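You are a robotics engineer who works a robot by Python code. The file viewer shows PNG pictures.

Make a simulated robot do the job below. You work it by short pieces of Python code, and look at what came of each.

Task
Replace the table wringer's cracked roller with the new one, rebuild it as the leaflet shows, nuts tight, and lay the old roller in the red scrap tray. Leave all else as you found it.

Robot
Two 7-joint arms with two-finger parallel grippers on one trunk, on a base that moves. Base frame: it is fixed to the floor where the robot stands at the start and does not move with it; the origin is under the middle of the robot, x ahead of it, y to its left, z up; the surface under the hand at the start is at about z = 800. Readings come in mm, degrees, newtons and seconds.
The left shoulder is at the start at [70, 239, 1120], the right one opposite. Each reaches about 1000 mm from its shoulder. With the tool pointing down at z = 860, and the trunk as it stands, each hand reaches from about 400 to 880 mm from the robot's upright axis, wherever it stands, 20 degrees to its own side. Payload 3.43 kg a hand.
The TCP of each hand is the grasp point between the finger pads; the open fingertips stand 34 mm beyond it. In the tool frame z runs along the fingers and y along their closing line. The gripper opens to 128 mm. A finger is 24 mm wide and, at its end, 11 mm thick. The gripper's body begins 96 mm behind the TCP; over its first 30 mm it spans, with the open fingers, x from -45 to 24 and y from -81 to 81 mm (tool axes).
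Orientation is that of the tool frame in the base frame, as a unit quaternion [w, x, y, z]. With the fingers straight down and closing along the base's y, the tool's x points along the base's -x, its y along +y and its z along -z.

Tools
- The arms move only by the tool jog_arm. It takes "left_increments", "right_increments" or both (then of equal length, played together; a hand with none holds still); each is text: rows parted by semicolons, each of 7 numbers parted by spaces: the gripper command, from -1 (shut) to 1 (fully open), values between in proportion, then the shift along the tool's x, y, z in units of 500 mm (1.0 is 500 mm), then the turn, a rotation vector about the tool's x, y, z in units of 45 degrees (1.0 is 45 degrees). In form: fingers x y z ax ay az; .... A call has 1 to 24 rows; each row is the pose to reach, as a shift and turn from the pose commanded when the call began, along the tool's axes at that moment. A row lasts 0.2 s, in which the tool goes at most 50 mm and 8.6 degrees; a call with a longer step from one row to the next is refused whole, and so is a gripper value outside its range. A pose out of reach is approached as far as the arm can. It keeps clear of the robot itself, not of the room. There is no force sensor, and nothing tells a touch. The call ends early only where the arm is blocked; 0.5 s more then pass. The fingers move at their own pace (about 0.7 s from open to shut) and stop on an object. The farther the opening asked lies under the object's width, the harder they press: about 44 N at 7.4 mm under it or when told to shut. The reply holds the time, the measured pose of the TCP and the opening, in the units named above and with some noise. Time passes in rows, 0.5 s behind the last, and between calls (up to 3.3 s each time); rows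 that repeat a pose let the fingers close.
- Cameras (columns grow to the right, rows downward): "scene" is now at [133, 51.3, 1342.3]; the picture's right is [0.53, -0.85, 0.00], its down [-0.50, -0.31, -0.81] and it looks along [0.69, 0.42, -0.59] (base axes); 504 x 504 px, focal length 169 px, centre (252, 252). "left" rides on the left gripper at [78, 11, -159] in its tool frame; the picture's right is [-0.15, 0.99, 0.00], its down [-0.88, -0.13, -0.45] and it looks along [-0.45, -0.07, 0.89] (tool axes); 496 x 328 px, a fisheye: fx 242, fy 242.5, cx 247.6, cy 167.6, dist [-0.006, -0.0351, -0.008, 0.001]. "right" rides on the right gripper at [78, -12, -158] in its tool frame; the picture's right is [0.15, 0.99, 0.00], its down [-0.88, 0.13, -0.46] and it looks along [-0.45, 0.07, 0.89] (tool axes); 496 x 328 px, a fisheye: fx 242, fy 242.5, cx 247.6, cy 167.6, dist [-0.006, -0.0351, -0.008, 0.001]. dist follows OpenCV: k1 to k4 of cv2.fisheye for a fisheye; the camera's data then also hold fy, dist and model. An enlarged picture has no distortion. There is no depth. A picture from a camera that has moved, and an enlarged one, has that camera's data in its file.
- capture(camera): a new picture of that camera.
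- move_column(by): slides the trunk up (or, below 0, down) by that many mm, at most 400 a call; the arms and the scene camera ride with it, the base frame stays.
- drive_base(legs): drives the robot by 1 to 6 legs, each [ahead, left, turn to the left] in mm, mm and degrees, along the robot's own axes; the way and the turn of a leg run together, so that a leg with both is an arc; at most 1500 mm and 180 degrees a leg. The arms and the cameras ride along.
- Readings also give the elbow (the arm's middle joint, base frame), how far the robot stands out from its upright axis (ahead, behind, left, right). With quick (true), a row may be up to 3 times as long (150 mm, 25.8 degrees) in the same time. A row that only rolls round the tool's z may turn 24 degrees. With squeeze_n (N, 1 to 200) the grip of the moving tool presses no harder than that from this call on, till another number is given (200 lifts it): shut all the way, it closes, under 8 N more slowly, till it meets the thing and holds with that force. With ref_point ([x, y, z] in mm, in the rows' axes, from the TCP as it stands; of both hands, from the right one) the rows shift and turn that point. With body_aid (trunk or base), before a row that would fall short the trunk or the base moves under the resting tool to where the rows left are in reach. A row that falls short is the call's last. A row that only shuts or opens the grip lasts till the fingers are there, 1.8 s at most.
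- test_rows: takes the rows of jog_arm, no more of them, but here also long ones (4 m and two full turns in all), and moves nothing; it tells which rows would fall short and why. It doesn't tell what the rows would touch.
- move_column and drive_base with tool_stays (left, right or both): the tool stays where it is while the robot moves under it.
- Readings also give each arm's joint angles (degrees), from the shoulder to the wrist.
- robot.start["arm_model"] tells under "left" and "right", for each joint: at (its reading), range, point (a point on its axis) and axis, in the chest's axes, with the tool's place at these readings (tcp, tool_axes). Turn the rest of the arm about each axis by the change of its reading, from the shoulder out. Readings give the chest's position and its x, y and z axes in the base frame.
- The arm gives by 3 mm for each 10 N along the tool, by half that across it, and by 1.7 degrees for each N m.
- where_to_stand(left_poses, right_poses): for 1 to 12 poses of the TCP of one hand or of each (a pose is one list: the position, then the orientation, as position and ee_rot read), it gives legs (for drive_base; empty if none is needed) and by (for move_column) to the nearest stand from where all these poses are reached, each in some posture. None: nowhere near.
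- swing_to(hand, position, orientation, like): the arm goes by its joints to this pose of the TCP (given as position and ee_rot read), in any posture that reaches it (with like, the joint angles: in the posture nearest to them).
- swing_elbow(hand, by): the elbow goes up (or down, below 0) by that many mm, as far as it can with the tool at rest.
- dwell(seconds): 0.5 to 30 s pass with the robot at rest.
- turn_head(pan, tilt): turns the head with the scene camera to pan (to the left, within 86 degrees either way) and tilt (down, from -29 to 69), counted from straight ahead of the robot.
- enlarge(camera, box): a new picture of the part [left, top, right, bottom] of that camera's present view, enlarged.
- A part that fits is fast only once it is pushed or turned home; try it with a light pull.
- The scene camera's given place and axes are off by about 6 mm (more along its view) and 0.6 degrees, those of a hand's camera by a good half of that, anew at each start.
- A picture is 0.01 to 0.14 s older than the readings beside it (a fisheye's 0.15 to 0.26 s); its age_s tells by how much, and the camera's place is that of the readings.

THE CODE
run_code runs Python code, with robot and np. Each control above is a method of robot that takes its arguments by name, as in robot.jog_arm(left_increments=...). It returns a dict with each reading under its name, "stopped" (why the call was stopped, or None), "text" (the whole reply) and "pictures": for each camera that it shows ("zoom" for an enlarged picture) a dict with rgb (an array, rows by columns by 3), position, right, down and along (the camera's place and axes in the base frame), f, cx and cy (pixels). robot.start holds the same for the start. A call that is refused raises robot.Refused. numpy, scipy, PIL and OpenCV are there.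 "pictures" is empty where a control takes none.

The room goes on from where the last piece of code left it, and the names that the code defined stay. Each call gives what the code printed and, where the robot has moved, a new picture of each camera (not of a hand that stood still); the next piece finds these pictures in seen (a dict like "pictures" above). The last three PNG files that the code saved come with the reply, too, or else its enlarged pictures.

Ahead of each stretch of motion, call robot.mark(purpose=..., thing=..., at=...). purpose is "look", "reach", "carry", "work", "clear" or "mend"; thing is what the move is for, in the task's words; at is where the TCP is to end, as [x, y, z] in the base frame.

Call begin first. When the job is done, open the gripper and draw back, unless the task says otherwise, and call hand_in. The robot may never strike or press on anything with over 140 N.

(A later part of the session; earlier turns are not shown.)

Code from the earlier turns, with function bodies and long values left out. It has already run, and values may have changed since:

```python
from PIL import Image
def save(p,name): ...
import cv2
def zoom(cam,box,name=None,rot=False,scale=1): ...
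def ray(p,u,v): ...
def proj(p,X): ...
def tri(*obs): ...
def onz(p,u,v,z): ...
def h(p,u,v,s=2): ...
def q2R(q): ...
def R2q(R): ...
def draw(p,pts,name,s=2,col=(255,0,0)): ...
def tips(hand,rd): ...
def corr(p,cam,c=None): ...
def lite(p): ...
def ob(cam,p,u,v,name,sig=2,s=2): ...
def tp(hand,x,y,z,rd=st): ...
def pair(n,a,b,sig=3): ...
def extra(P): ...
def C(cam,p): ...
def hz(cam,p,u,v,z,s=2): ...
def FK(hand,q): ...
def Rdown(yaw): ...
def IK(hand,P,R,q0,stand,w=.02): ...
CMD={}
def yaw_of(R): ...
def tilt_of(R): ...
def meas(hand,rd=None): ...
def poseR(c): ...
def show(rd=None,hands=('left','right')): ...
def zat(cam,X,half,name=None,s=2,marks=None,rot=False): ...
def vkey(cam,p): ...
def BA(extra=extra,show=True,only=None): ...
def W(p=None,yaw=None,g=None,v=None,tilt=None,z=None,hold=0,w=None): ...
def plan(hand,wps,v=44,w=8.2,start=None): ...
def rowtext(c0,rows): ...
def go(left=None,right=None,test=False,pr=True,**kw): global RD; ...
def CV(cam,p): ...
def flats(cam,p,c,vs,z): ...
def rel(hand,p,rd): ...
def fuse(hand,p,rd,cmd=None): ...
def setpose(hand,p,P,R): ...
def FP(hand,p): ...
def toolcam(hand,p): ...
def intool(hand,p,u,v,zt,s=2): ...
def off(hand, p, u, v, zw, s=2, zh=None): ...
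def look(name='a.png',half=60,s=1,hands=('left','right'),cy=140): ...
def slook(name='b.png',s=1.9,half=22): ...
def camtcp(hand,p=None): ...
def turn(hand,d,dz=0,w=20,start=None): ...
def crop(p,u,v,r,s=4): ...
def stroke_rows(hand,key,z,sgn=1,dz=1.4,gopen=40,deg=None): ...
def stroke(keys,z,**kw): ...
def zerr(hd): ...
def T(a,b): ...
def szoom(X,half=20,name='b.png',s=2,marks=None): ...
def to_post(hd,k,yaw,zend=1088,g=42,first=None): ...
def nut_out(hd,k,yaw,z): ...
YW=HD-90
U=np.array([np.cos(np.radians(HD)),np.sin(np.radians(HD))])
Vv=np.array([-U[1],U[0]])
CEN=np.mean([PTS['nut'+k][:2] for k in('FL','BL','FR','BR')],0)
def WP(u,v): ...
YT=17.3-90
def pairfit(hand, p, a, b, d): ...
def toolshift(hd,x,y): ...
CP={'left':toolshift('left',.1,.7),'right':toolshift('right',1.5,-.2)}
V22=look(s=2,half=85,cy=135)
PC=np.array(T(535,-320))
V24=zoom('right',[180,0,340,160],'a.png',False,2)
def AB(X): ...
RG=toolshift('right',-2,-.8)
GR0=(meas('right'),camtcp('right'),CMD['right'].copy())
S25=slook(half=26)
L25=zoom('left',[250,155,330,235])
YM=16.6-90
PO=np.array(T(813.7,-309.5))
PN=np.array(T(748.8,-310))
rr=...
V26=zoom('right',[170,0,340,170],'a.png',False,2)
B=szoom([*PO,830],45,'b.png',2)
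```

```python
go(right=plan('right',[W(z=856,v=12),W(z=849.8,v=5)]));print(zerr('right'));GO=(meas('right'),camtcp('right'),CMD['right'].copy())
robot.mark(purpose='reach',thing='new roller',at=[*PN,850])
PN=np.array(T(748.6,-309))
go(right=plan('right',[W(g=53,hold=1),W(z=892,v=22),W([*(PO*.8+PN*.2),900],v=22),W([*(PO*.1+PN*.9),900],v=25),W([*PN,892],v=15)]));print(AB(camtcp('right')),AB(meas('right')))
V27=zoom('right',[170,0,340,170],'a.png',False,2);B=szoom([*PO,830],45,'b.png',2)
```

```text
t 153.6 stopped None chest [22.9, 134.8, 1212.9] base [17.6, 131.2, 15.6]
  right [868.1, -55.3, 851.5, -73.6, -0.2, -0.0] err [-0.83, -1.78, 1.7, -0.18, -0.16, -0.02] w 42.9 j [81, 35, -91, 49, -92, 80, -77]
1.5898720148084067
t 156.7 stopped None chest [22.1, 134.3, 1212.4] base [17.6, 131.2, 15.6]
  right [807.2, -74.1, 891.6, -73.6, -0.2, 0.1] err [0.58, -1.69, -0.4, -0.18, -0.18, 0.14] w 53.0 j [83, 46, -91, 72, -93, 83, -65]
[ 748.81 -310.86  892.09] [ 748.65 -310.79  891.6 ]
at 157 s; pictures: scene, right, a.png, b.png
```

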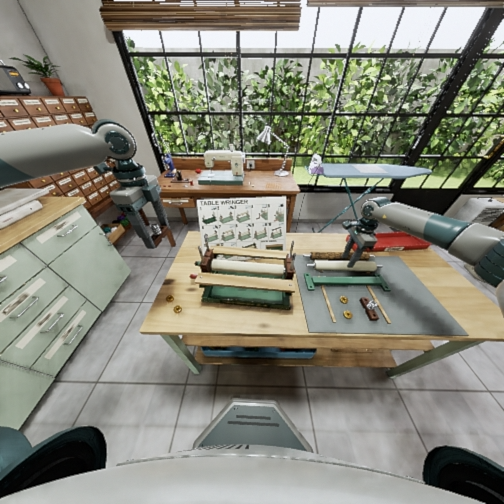

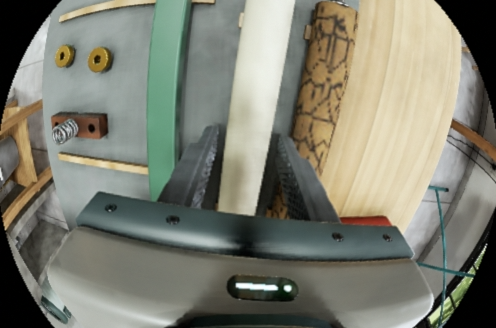

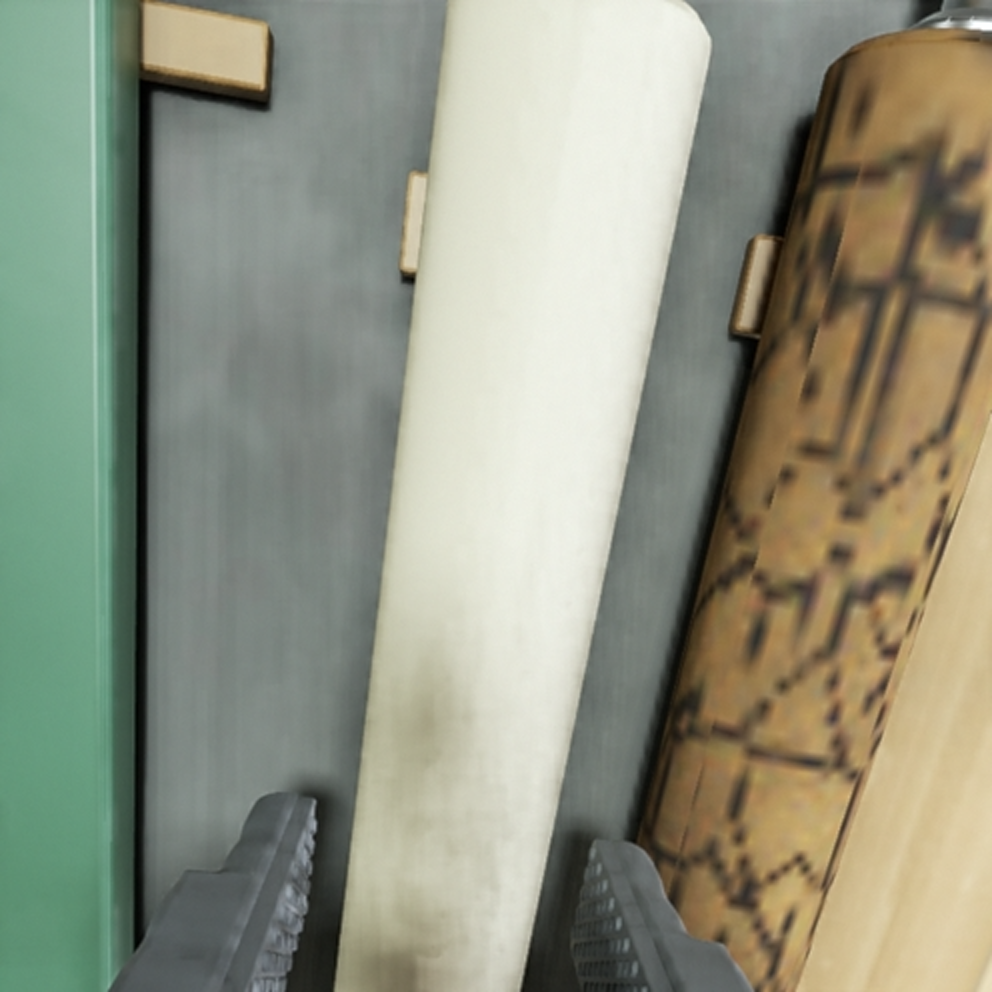

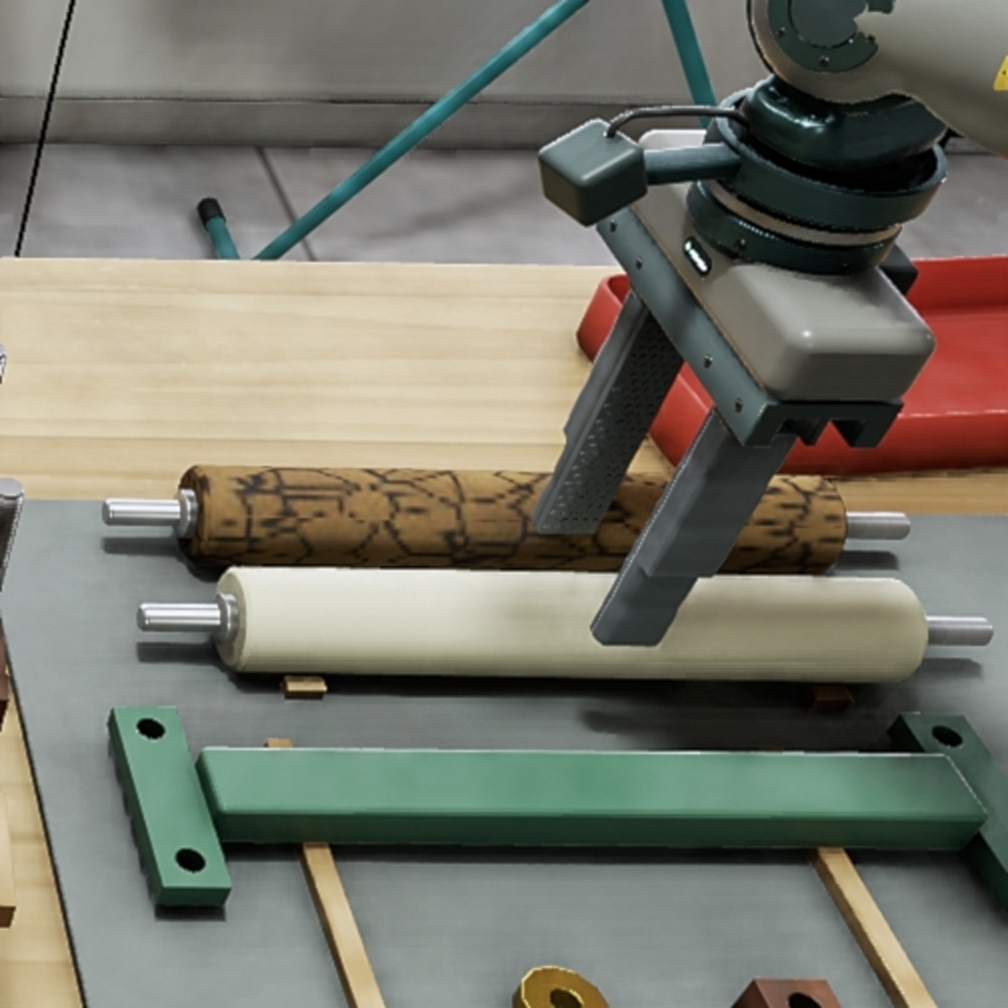

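```python
zt=891.8-828.6
for a,b in[((440,60),(700,100)),((392,500),(613,530)),((337,970),(524,990))]:
    A=intool('right',V27,*a,zt);B_=intool('right',V27,*b,zt);print((A+B_)/2,B_[1]-A[1]);yo=(A+B_)[1]/2
print('end',intool('right',V27,711,42,zt),'old end',intool('right',V24,663,82,1036-964.3))
NG=toolshift('right',1.0,yo)
go(right=plan('right',[W([*NG,850.3],hold=1),W(g=0)],v=16))
GN=(meas('right'),camtcp('right'),CMD['right'].copy());print(AB(GN[0]),AB(GN[1]))
V28=zoom('right',[170,0,340,170],'a.png',False,2)
```

```text
[131.77   0.83  63.2 ] 43.86818067133256
[64.5   1.22 63.2 ] 43.44006813582047
[-37.91   1.87  63.2 ] 44.6158711020077
end [140.09  22.62  63.2 ] old end [137.15  21.05  71.7 ]
t 158.8 stopped None chest [21.9, 135.3, 1211.5] base [17.6, 131.2, 15.6]
  right [806.6, -71.1, 851.9, -73.6, -0.2, 0.3] err [-1.53, -0.19, 1.6, -0.18, -0.21, 0.3] w 43.3 j [80, 45, -92, 70, -94, 80, -66]
[ 748.97 -307.75  851.9 ] [ 749.1  -308.5   851.04]
at 159 s; pictures: scene, right, a.png
```

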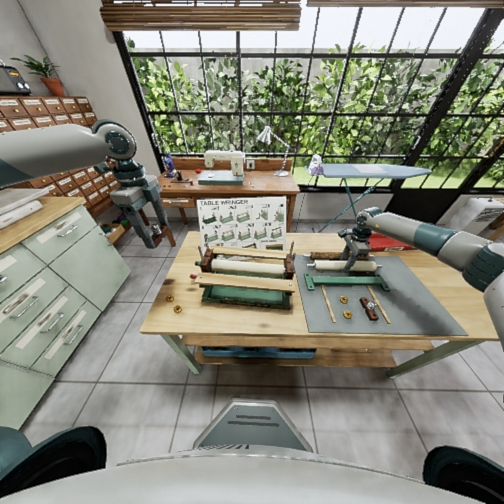

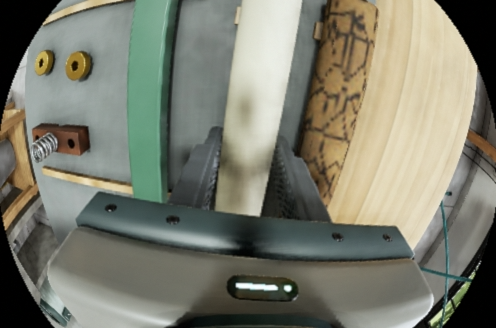

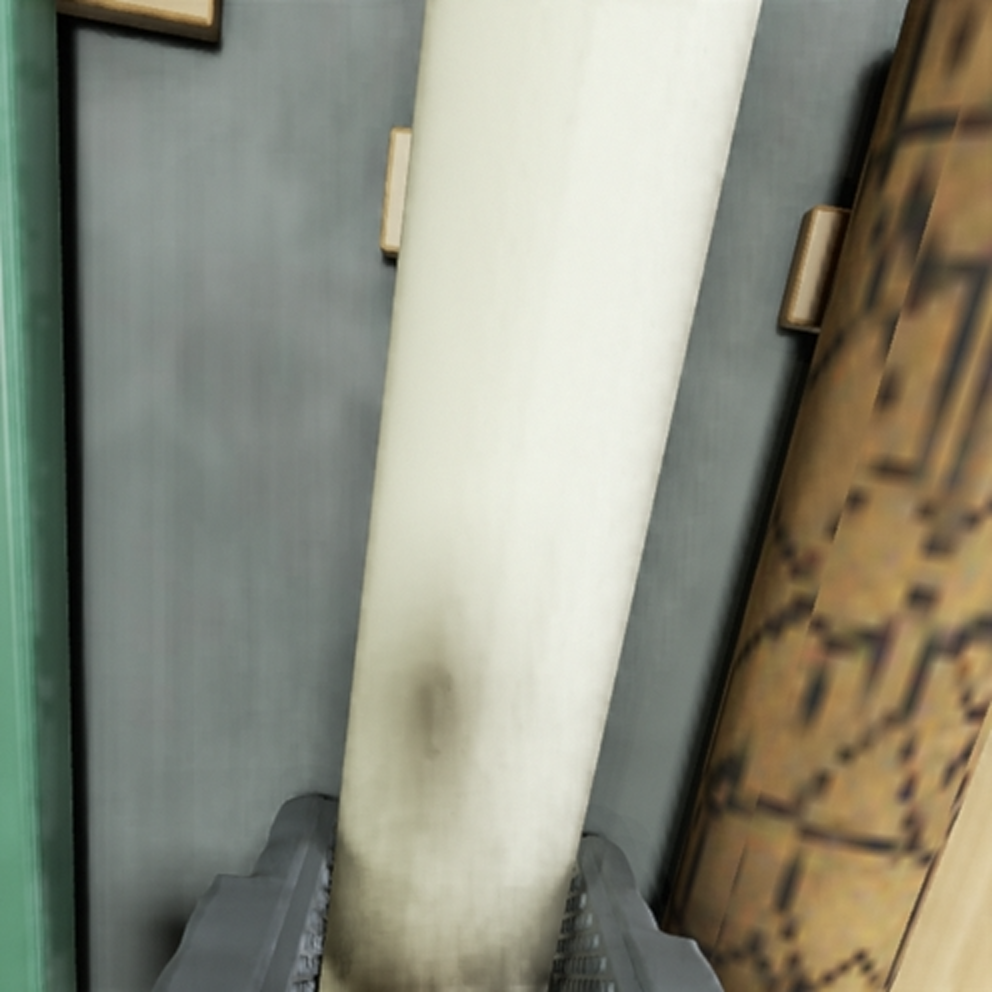

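```python
NP=CEN+2.2*Vv-.3*U
robot.mark(purpose='carry',thing='new roller',at=[*NP,987])
rr=plan('right',[W(z=880,v=15),W([*NG,1050],v=38),W([*(NG*.87+NP*.13),1108],v=38),W([*(NG*.08+NP*.92),1112],yaw=YW,v=38),W([*NP,1098],v=25),W(z=1007,v=22)])
go(right=rr);print(camtcp('right'))
V29=zoom('right',[180,0,340,160]);S29=slook('b.png',half=26);L29=zoom('left',[250,155,330,235])
Image.fromarray(np.hstack([cv2.resize(o['rgb'],None,fx=2,fy=2,interpolation=cv2.INTER_CUBIC) for o in(L25,L29)])).save('a.png')
```

```text
t 165.6 stopped None chest [23.0, 136.5, 1212.0] base [17.6, 131.2, 15.6]
  right [576.4, 332.2, 1005.8, -78.1, -0.1, 0.1] err [-0.16, -1.33, -1.2, 0.26, -0.09, 0.07] w 43.3 j [94, 10, -91, 90, -86, 90, -6]
[ 575.93  331.44 1006.41]
at 166 s; pictures: scene, right, b.png, a.png
```

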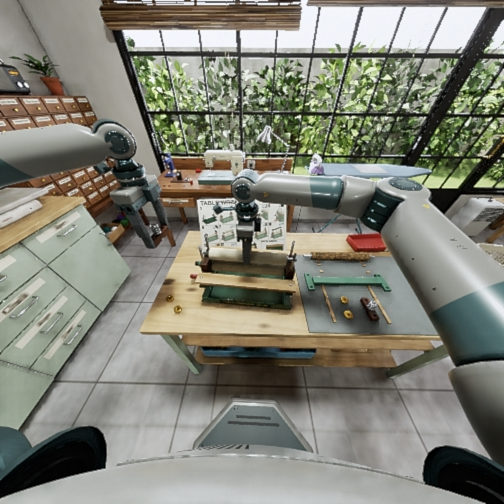

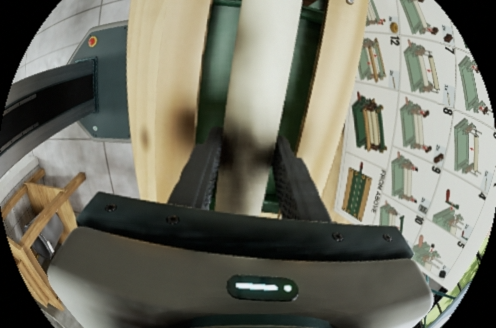

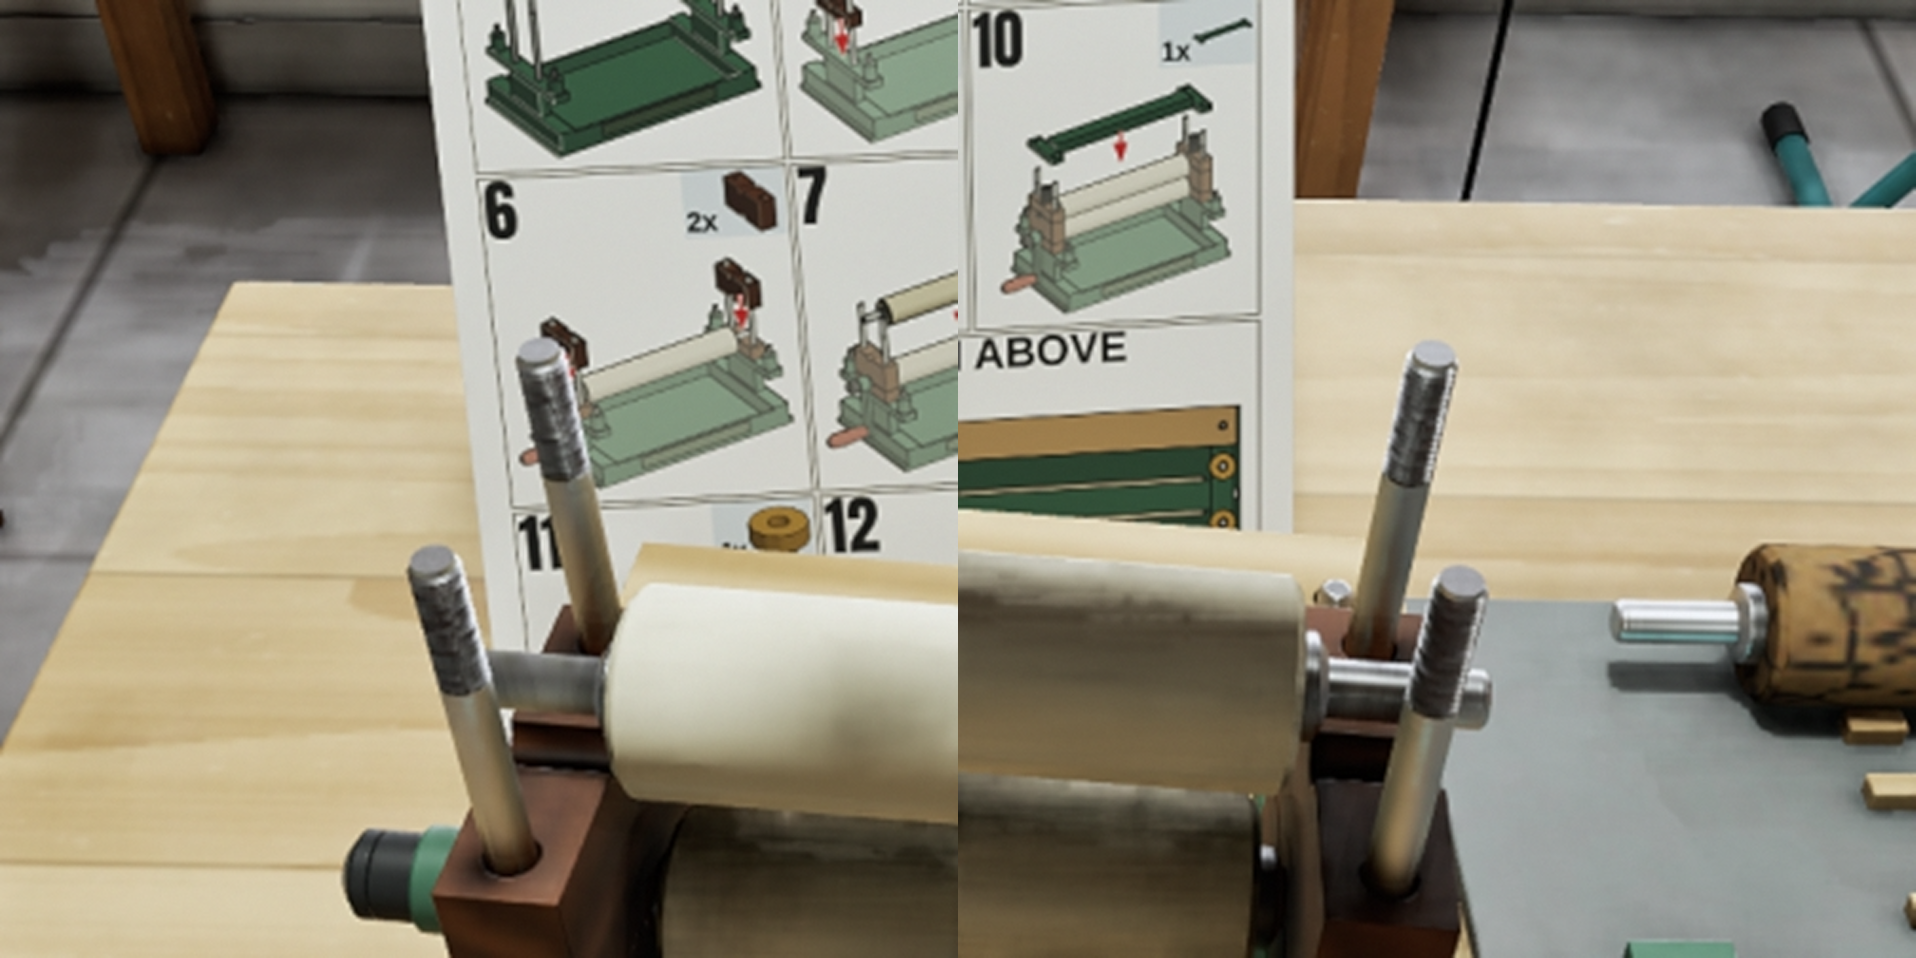

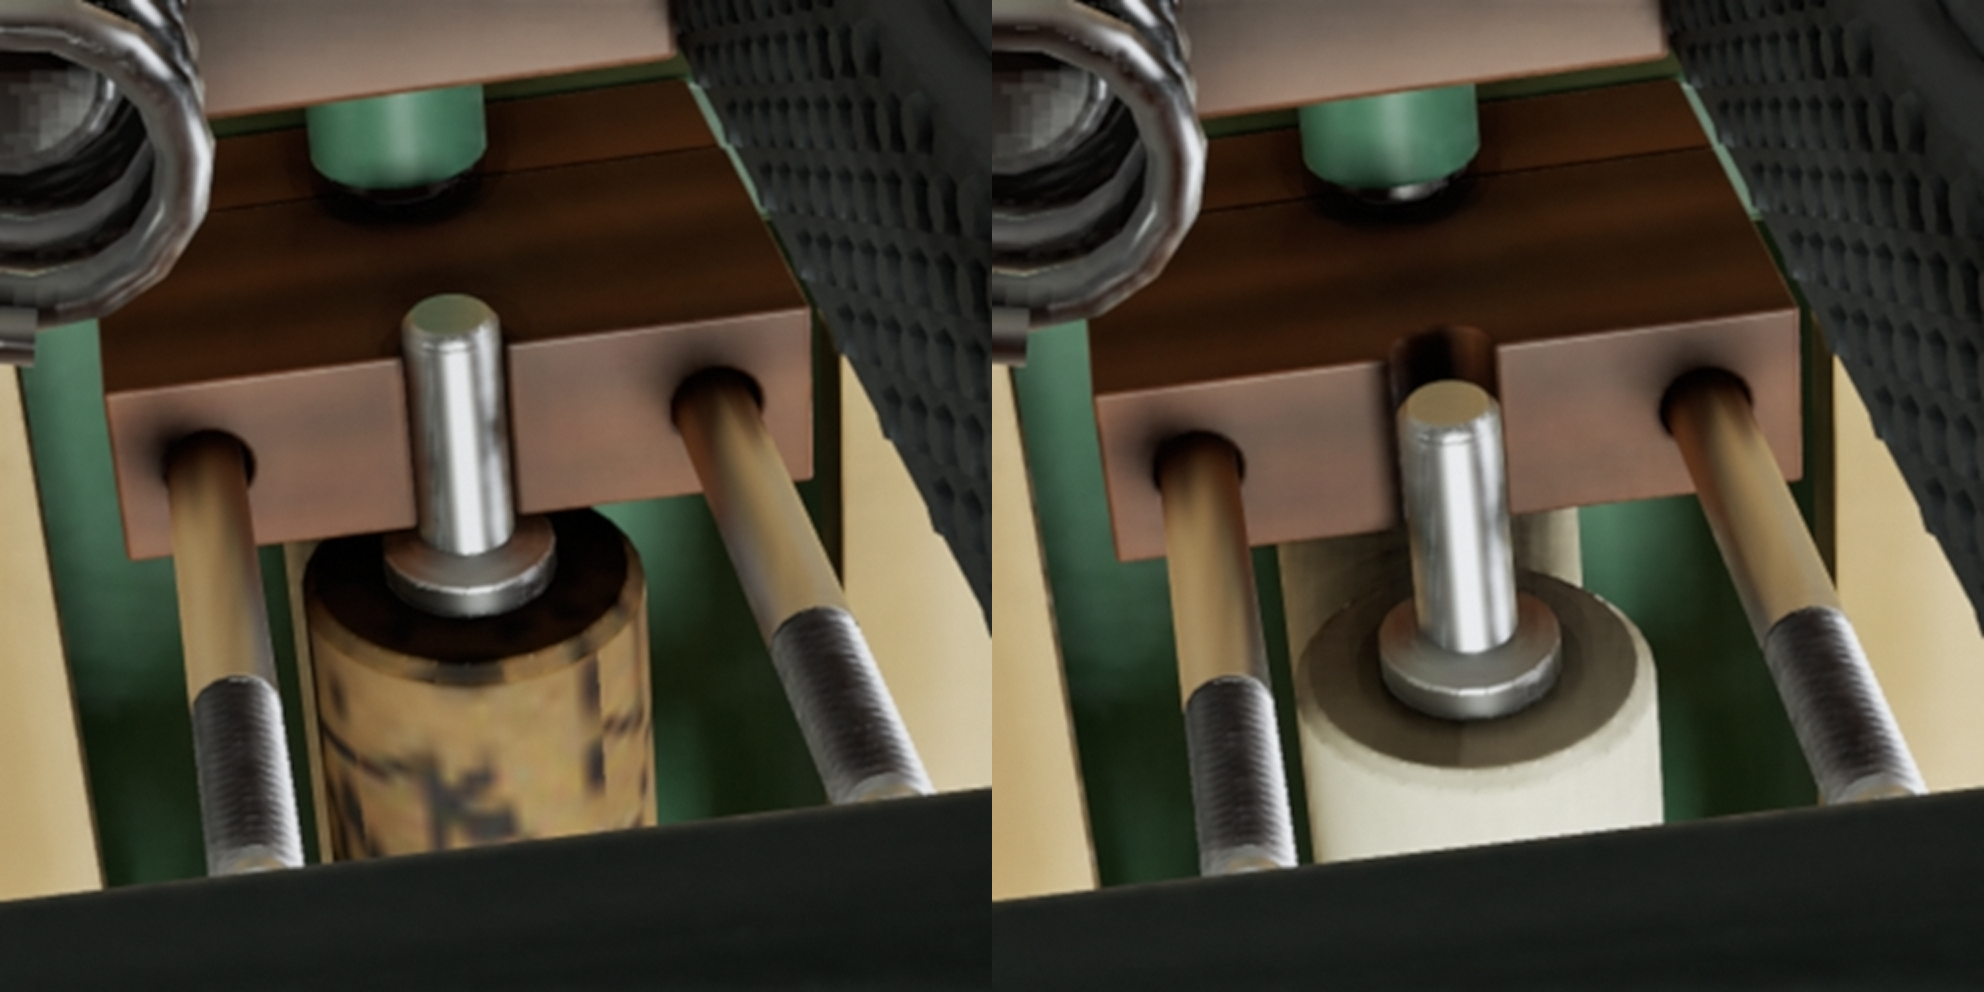

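```python
def UV(X): return np.array([(X[:2]-CEN)@U,(X[:2]-CEN)@Vv,X[2]])
def rel_pt(cam,p,uv,z,refs,s=2):
    # place of a seen point at height z, corrected by known points seen in the same picture
    e=np.mean([np.array(t)-UV(hz(cam,p,*r,t[2],s)) for r,t in refs],0);return UV(hz(cam,p,*uv,z,s))+e
rL=[((107,396),(-44,172.5,964.3)),((808,308),(44,172.5,964.3))];rL2=[((1097-992,398),(-44,172.5,964.3)),((1798-992,309),(44,172.5,964.3))]
print('old L',rel_pt('left',L25,(451,316),964.3,rL),'new L',rel_pt('left',L29,(457,402),983.3,rL2))
ZP=1043.3
print('old R',rel_pt('scene',S25['right'],(1480-958,756),964.3,[((1476-958,574),(-32,-160,ZP)),((1448-958,346),(32,-160,ZP))],1.9),'collar',rel_pt('scene',S25['right'],(1329-958,738),964.3,[((1476-958,574),(-32,-160,ZP)),((1448-958,346),(32,-160,ZP))],1.9))
print('new R',rel_pt('scene',S29['right'],(1483-958,699),983.3,[((1462-958,581),(-32,-160,ZP)),((1433-958,353),(32,-160,ZP))],1.9),'collar',rel_pt('scene',S29['right'],(1328-958,683),983.3,[((1462-958,581),(-32,-160,ZP)),((1433-958,353),(32,-160,ZP))],1.9))
print('old L scene',rel_pt('scene',S25['left'],(550,746),964.3,[((418,571),(-32,160,ZP)),((523,361),(32,160,ZP))],1.9),'new',rel_pt('scene',S29['left'],(550,682),983.3,[((433,560),(-32,160,ZP)),((540,350),(32,160,ZP))],1.9))
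```

```text
old L [ -0.03 177.81 964.3 ] new L [ -1.88 177.64 983.3 ]
old R [   0.29 -177.37  964.3 ] collar [   1.99 -147.41  964.3 ]
new R [   0.05 -177.43  983.3 ] collar [   1.18 -147.39  983.3 ]
old L scene [  3.03 160.01 964.3 ] new [ -0.44 158.94 983.3 ]
at 166 s; pictures: none, as the robot has not moved
```

```python
NP2=NP+1.1*U
go(right=plan('right',[W([*NP2,998],yaw=YW-.25,v=8),W(z=987.3,v=5)]));print(zerr('right'))
S30=slook('b.png',half=26);L30=zoom('left',[250,155,330,235],'a.png',False,2)
```

```text
t 167.0 stopped None chest [22.9, 136.5, 1212.0] base [17.6, 131.2, 15.6]
  right [577.2, 332.1, 986.7, -78.6, -0.1, 0.2] err [-0.44, -1.65, -0.6, 0.01, -0.1, 0.23] w 43.3 j [93, 10, -92, 90, -87, 89, -6]
0.10771923502443315
at 167 s; pictures: scene, right, b.png, a.png
```

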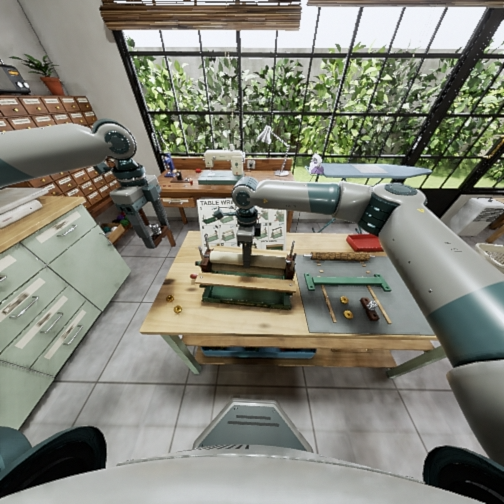

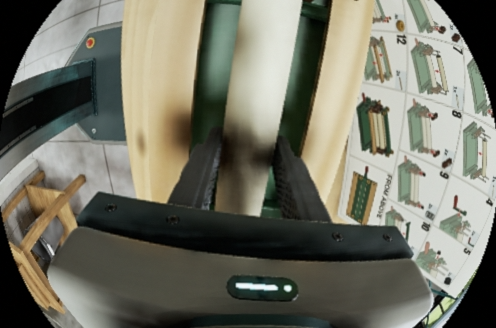

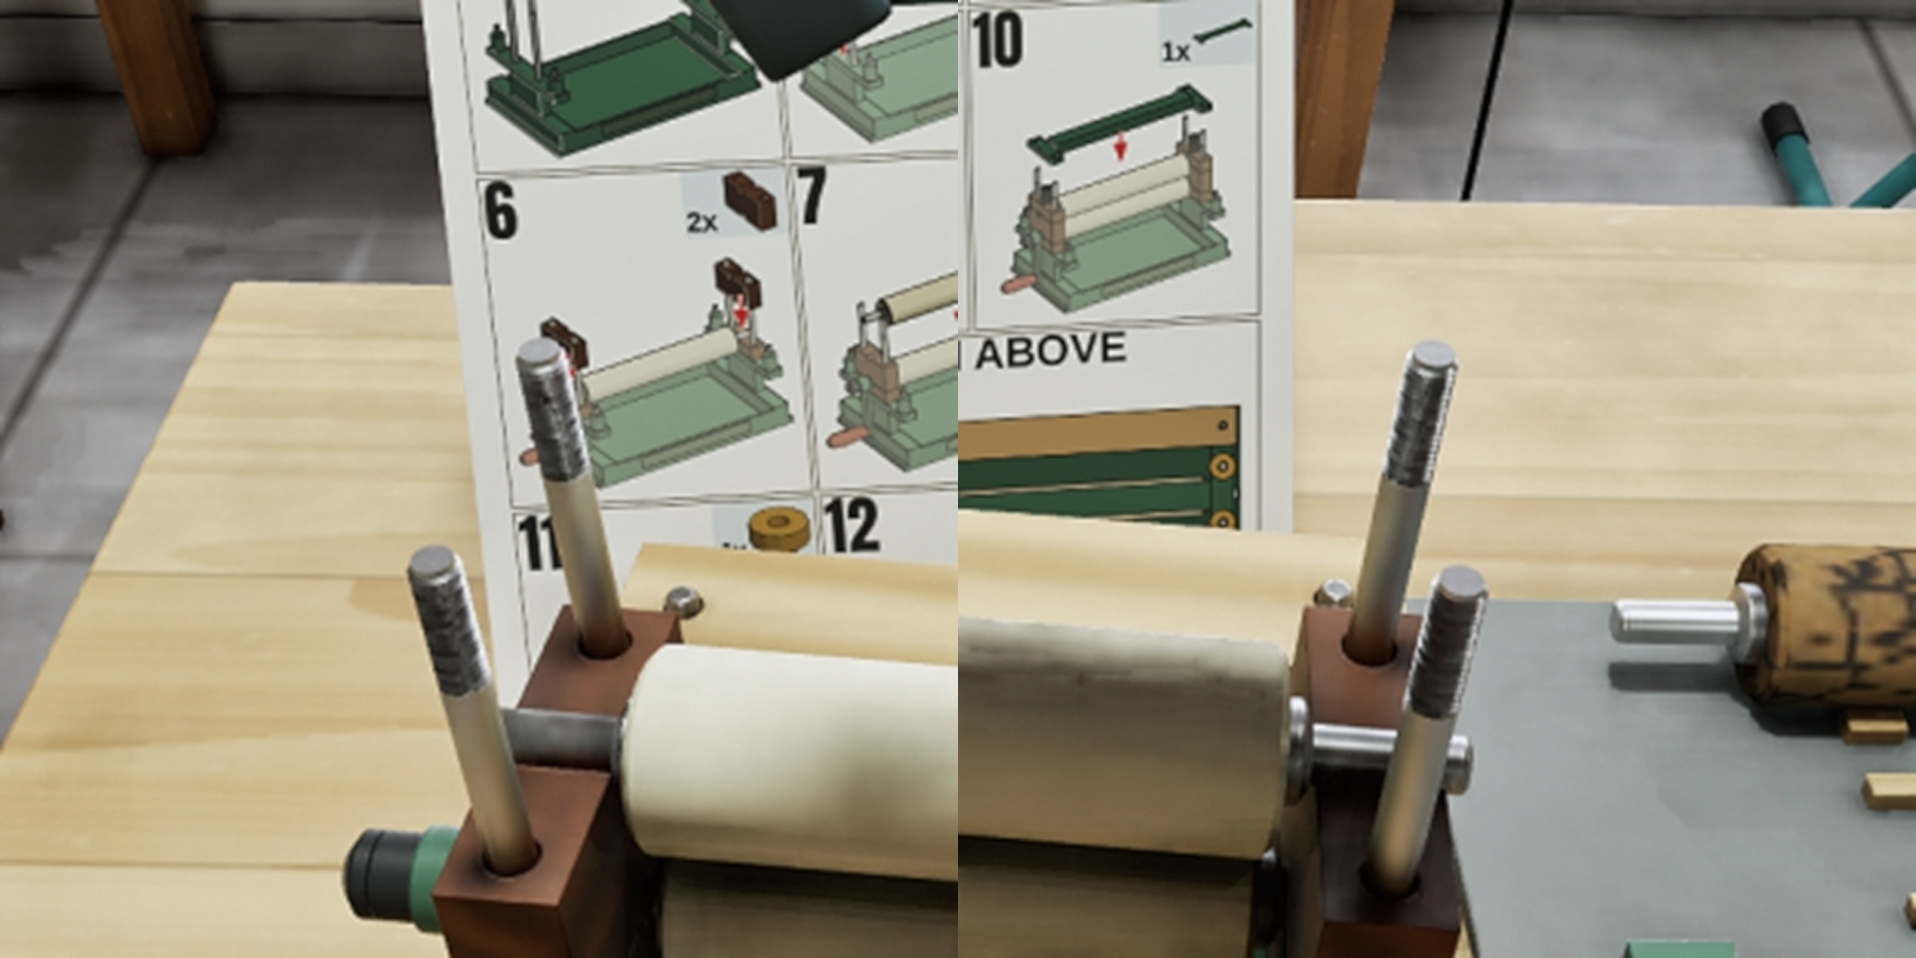

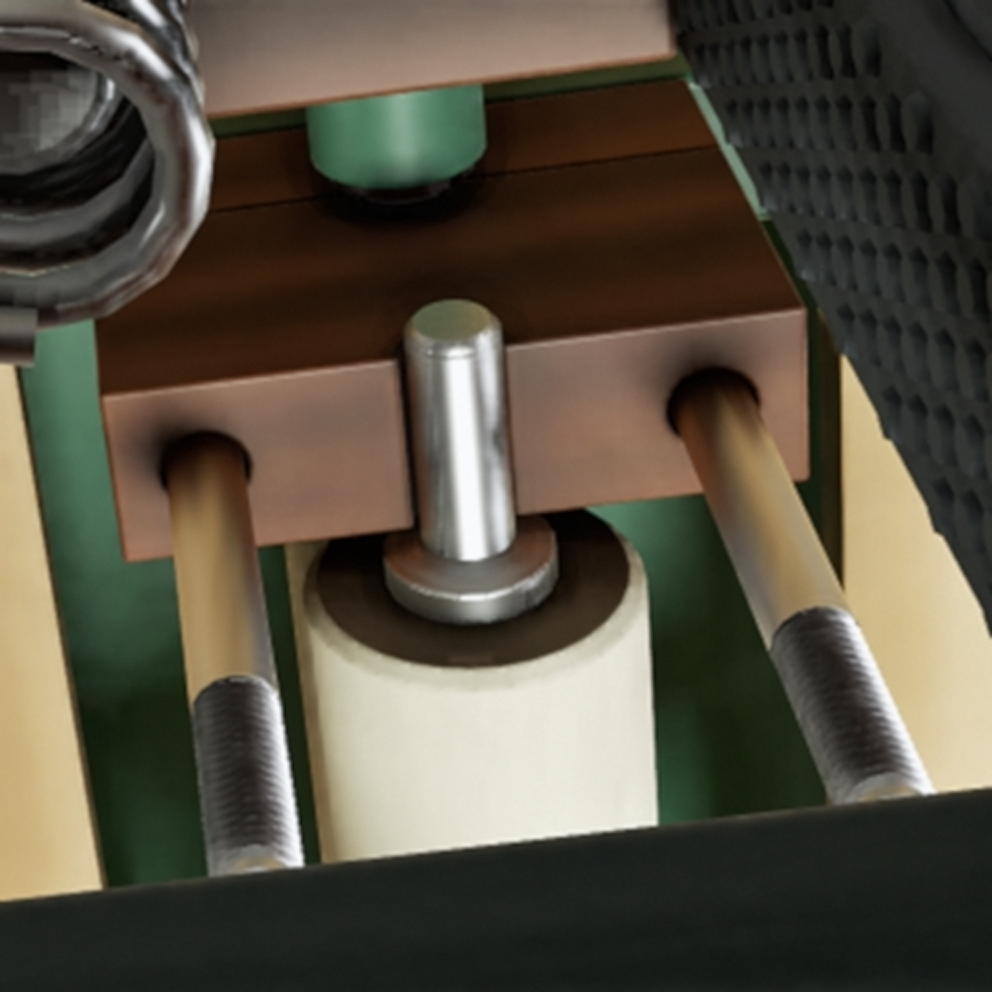

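```python
robot.mark(purpose='reach',thing='right cap block with spring',at=[*PC,846])
rr=plan('right',[W(z=986.6),W(g=62,hold=1),W(z=1085,v=34),W([*(NP2*.9+PC*.1),1108]),W([*(NP2*.18+PC*.82),1100],yaw=YT,g=104),W([*PC,1040]),W(z=915),W(z=880,v=22)])
go(right=rr);print(camtcp('right'))
V31=look(s=2,half=85,cy=135,hands=('right',));S31=slook('b.png',half=26)
```

```text
t 173.1 stopped None chest [21.3, 135.1, 1217.8] base [17.6, 131.2, 15.6]
  right [606.5, -148.1, 880.8, -72.8, -0.3, 0.1] err [0.54, -1.67, 0.8, -0.15, -0.34, 0.11] w 103.5 j [78, 72, -91, 116, -99, 80, -47]
[ 605.02 -148.18  881.72]
at 173 s; pictures: scene, right, a.png, b.png
```

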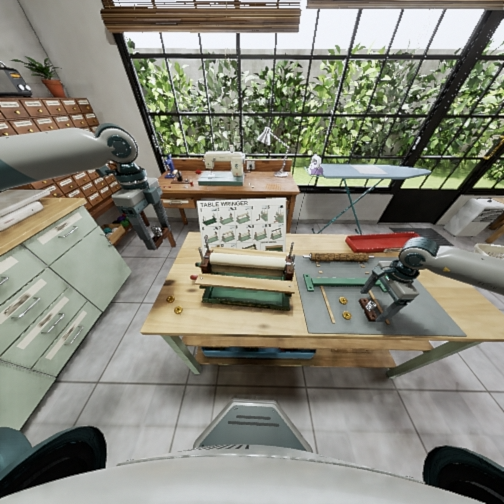

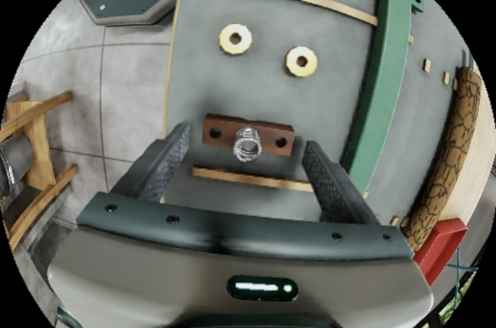

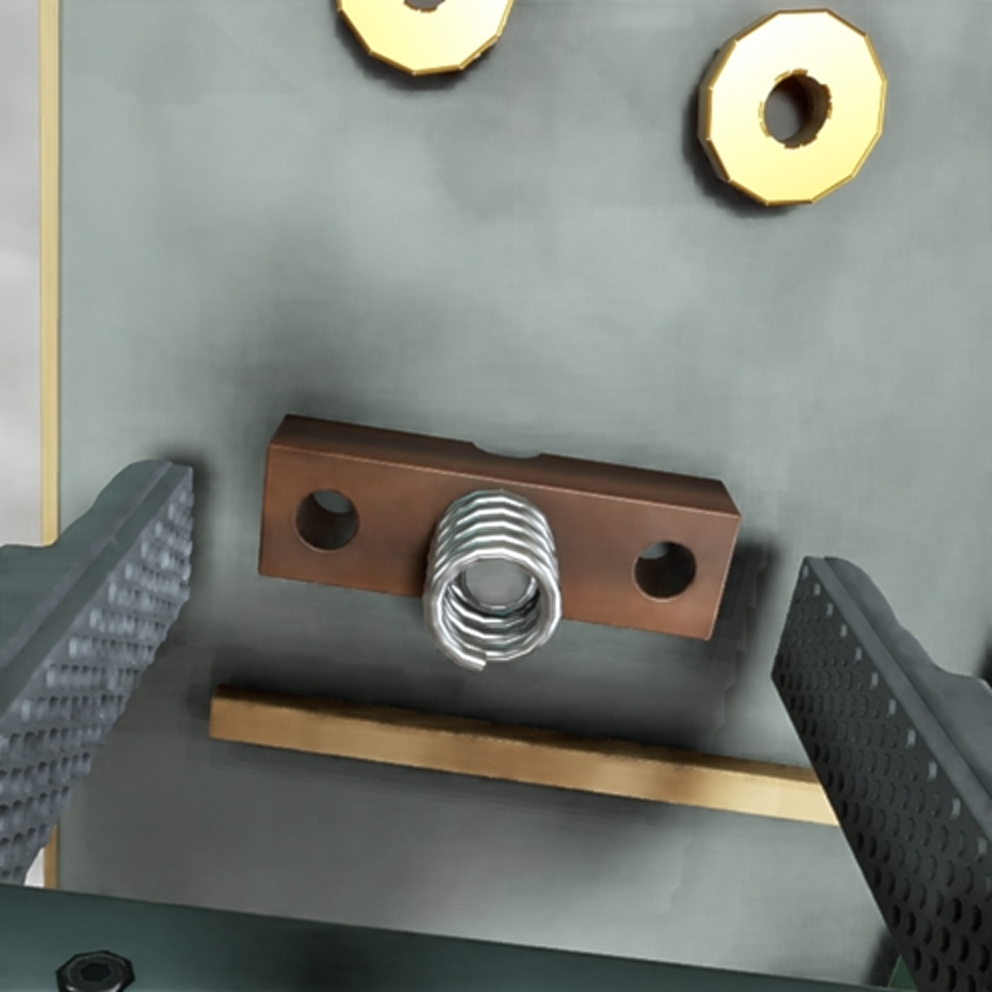

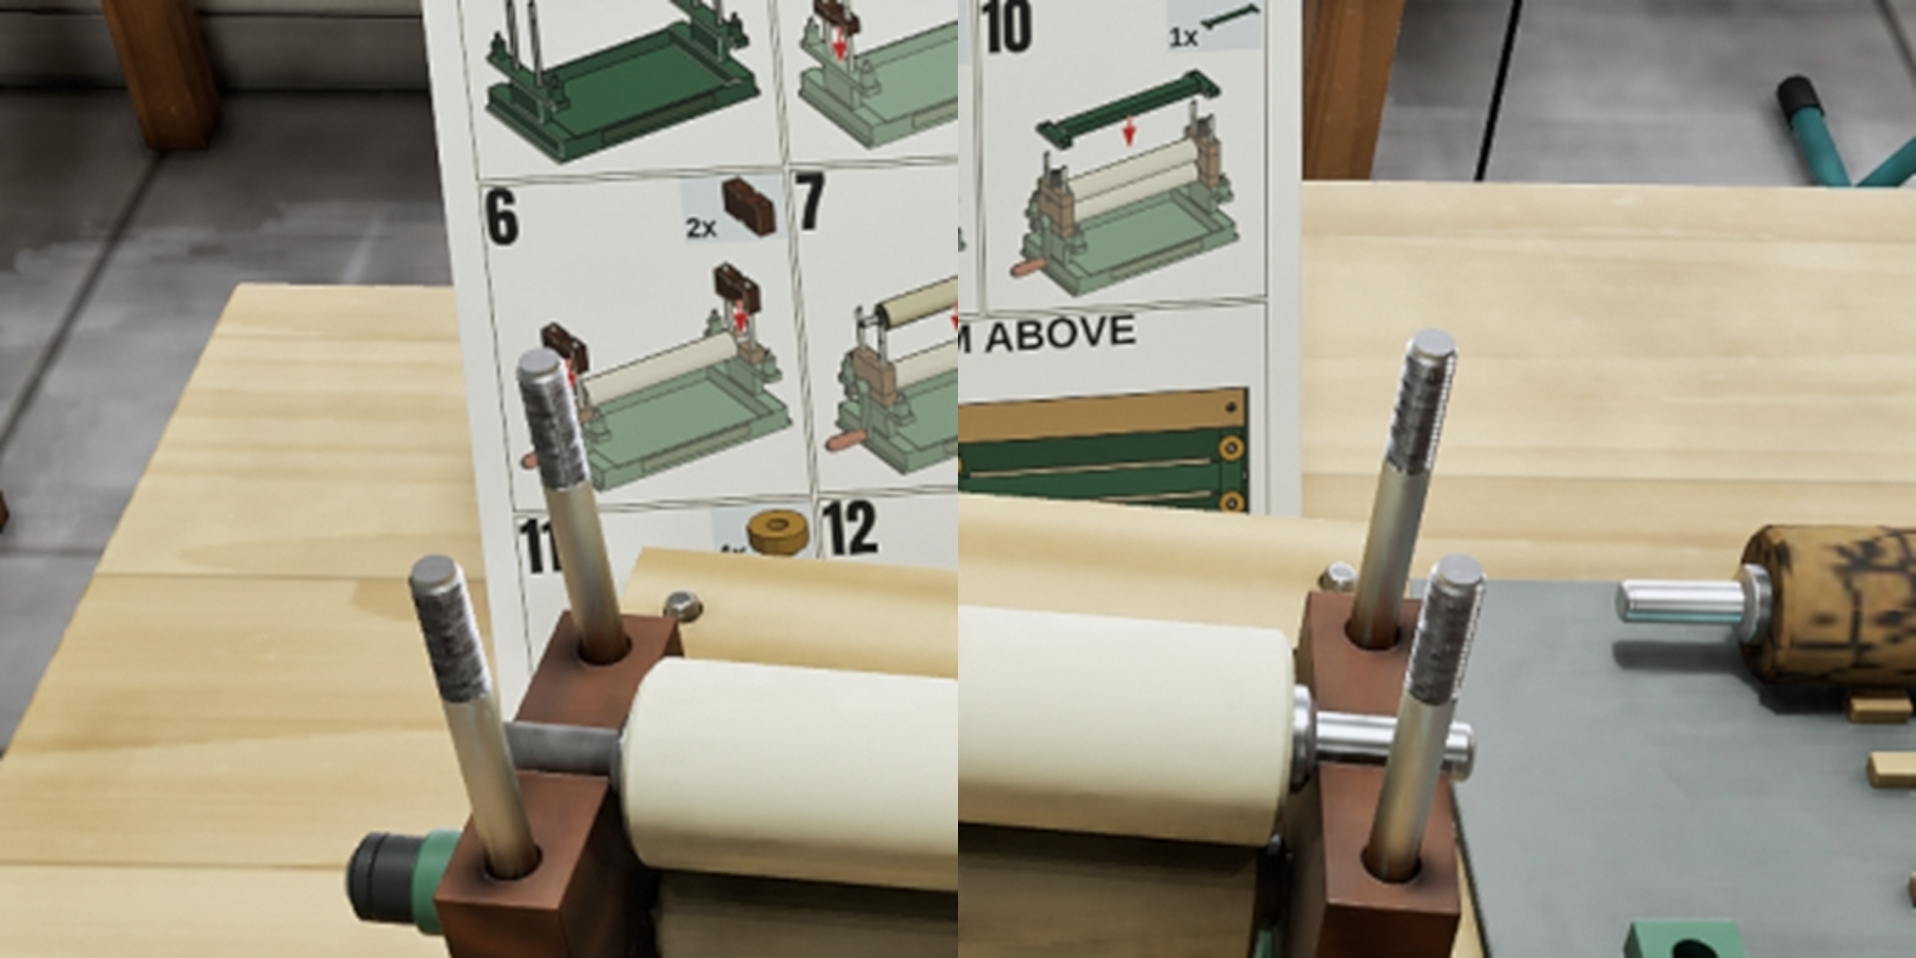

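```python
a=pairfit('right',V31['right'],(327,519),(665,571),64);b=pairfit('right',V22['right'],(295,593),(687,648),64);print(a,b)
d=a[0]-b[0];CG=toolshift('right',d[0],d[1])
go(right=plan('right',[W([*CG,845.0],hold=1),W(g=0)],v=16))
V32=look(s=2,half=85,cy=135,hands=('right',))
```

```text
(array([-0.95,  0.89, 53.28]), np.float64(-0.67)) (array([-1.28, -0.06, 18.15]), np.float64(-0.14))
t 175.1 stopped None chest [21.3, 135.1, 1217.8] base [17.6, 131.2, 15.6]
  right [604.6, -147.3, 845.7, -72.8, -0.3, 0.1] err [-2.16, -1.47, 0.7, -0.15, -0.34, 0.11] w 86.9 j [74, 70, -92, 114, -102, 76, -47]
at 175 s; pictures: scene, right, a.png
```

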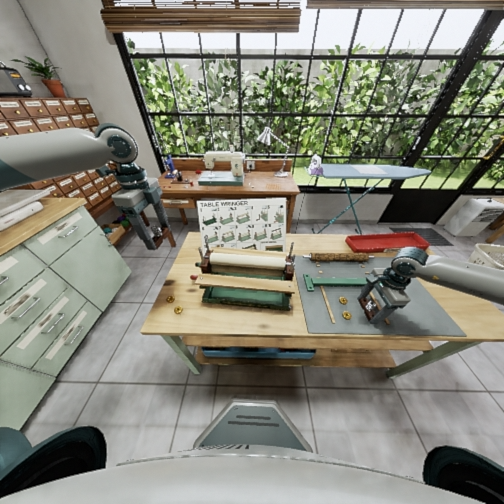

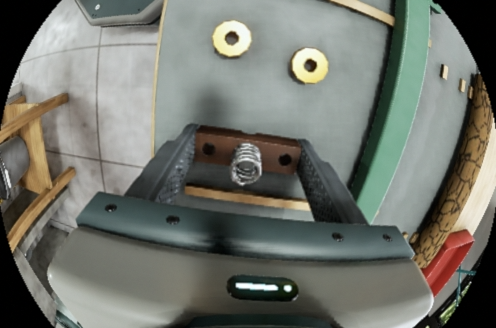

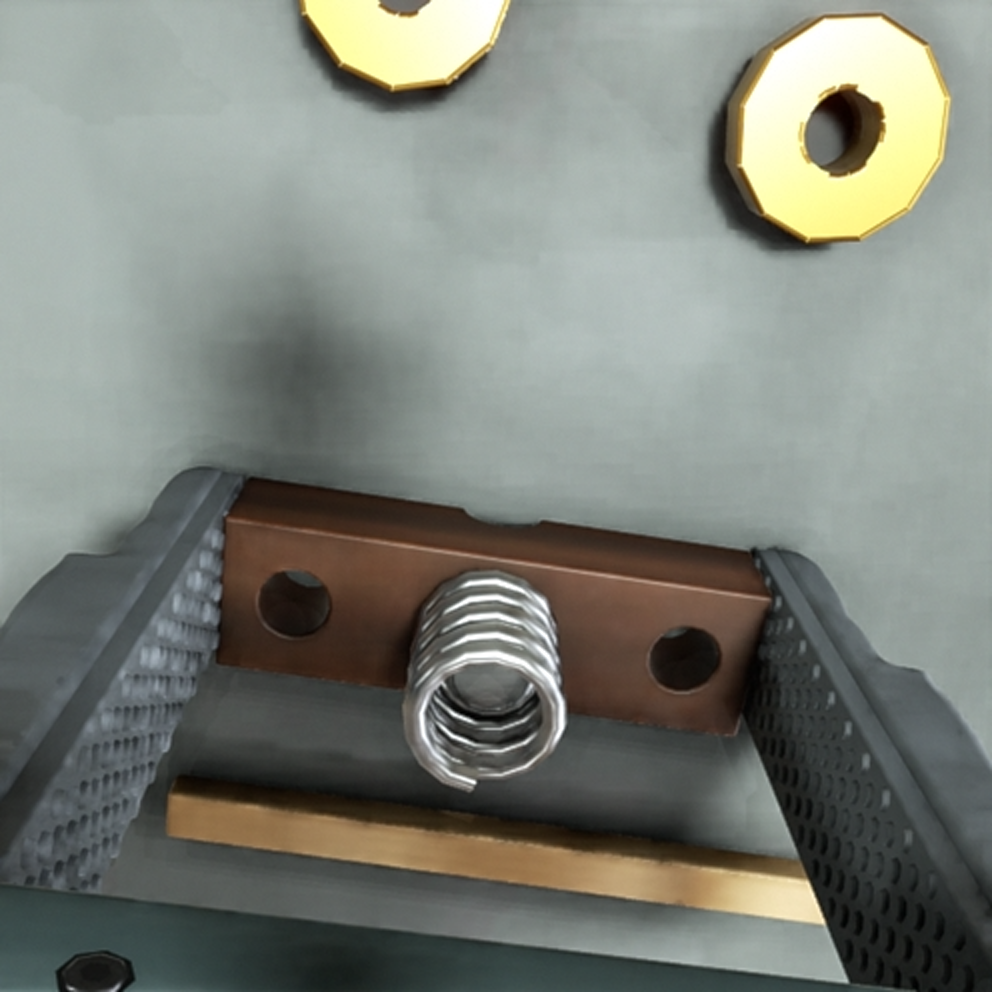

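```python
a=pairfit('right',V32['right'],(294,603),(685,659),64);print(a,b)
CR=CP['right']+(b[0][0]-a[0][0])*Vv;print(CR)
robot.mark(purpose='carry',thing='cap blocks with springs',at=[*CR,1004])
rr=plan('right',[W(z=870,v=12),W([*CG,1050],v=36),W([*(CG*.87+CR*.13),1104],v=32),W([*(CG*.07+CR*.93),1108],yaw=YW,v=32),W([*CR,1101],v=16),W(z=1090,v=8)])
ll=plan('left',[W(hold=10),W([*(WP(-40,285)*.08+CP['left']*.92),1106],v=22),W([*CP['left'],1100],v=12),W(z=1089,v=8)])
go(left=ll,right=rr);print(camtcp('left'),camtcp('right'))
V33=look(s=2,half=85,cy=135);S33=slook('b.png',half=26)
```

```text
(array([-2.98, -0.04, 17.75]), np.float64(-0.36)) (array([-1.28, -0.06, 18.15]), np.float64(-0.14))
[609.57 179.08]
t 180.6 stopped None chest [22.3, 135.5, 1219.7] base [17.6, 131.2, 15.6]
  left [545.2, 488.0, 1090.3, -78.4, -0.1, -0.2] err [-0.65, -0.11, 1.3, 0.01, -0.14, -0.18] w 86.8 j [108, 39, -100, 102, 104, -89, -32]
  right [610.8, 176.7, 1090.0, -78.4, -0.0, 0.2] err [1.23, -2.38, 0.0, 0.01, -0.02, 0.16] w 86.9 j [97, 30, -83, 103, -82, 99, -13]
[ 546.78  486.88 1090.67] [ 609.41  176.59 1089.48]
at 181 s; pictures: scene, right, left, a.png, b.png
```

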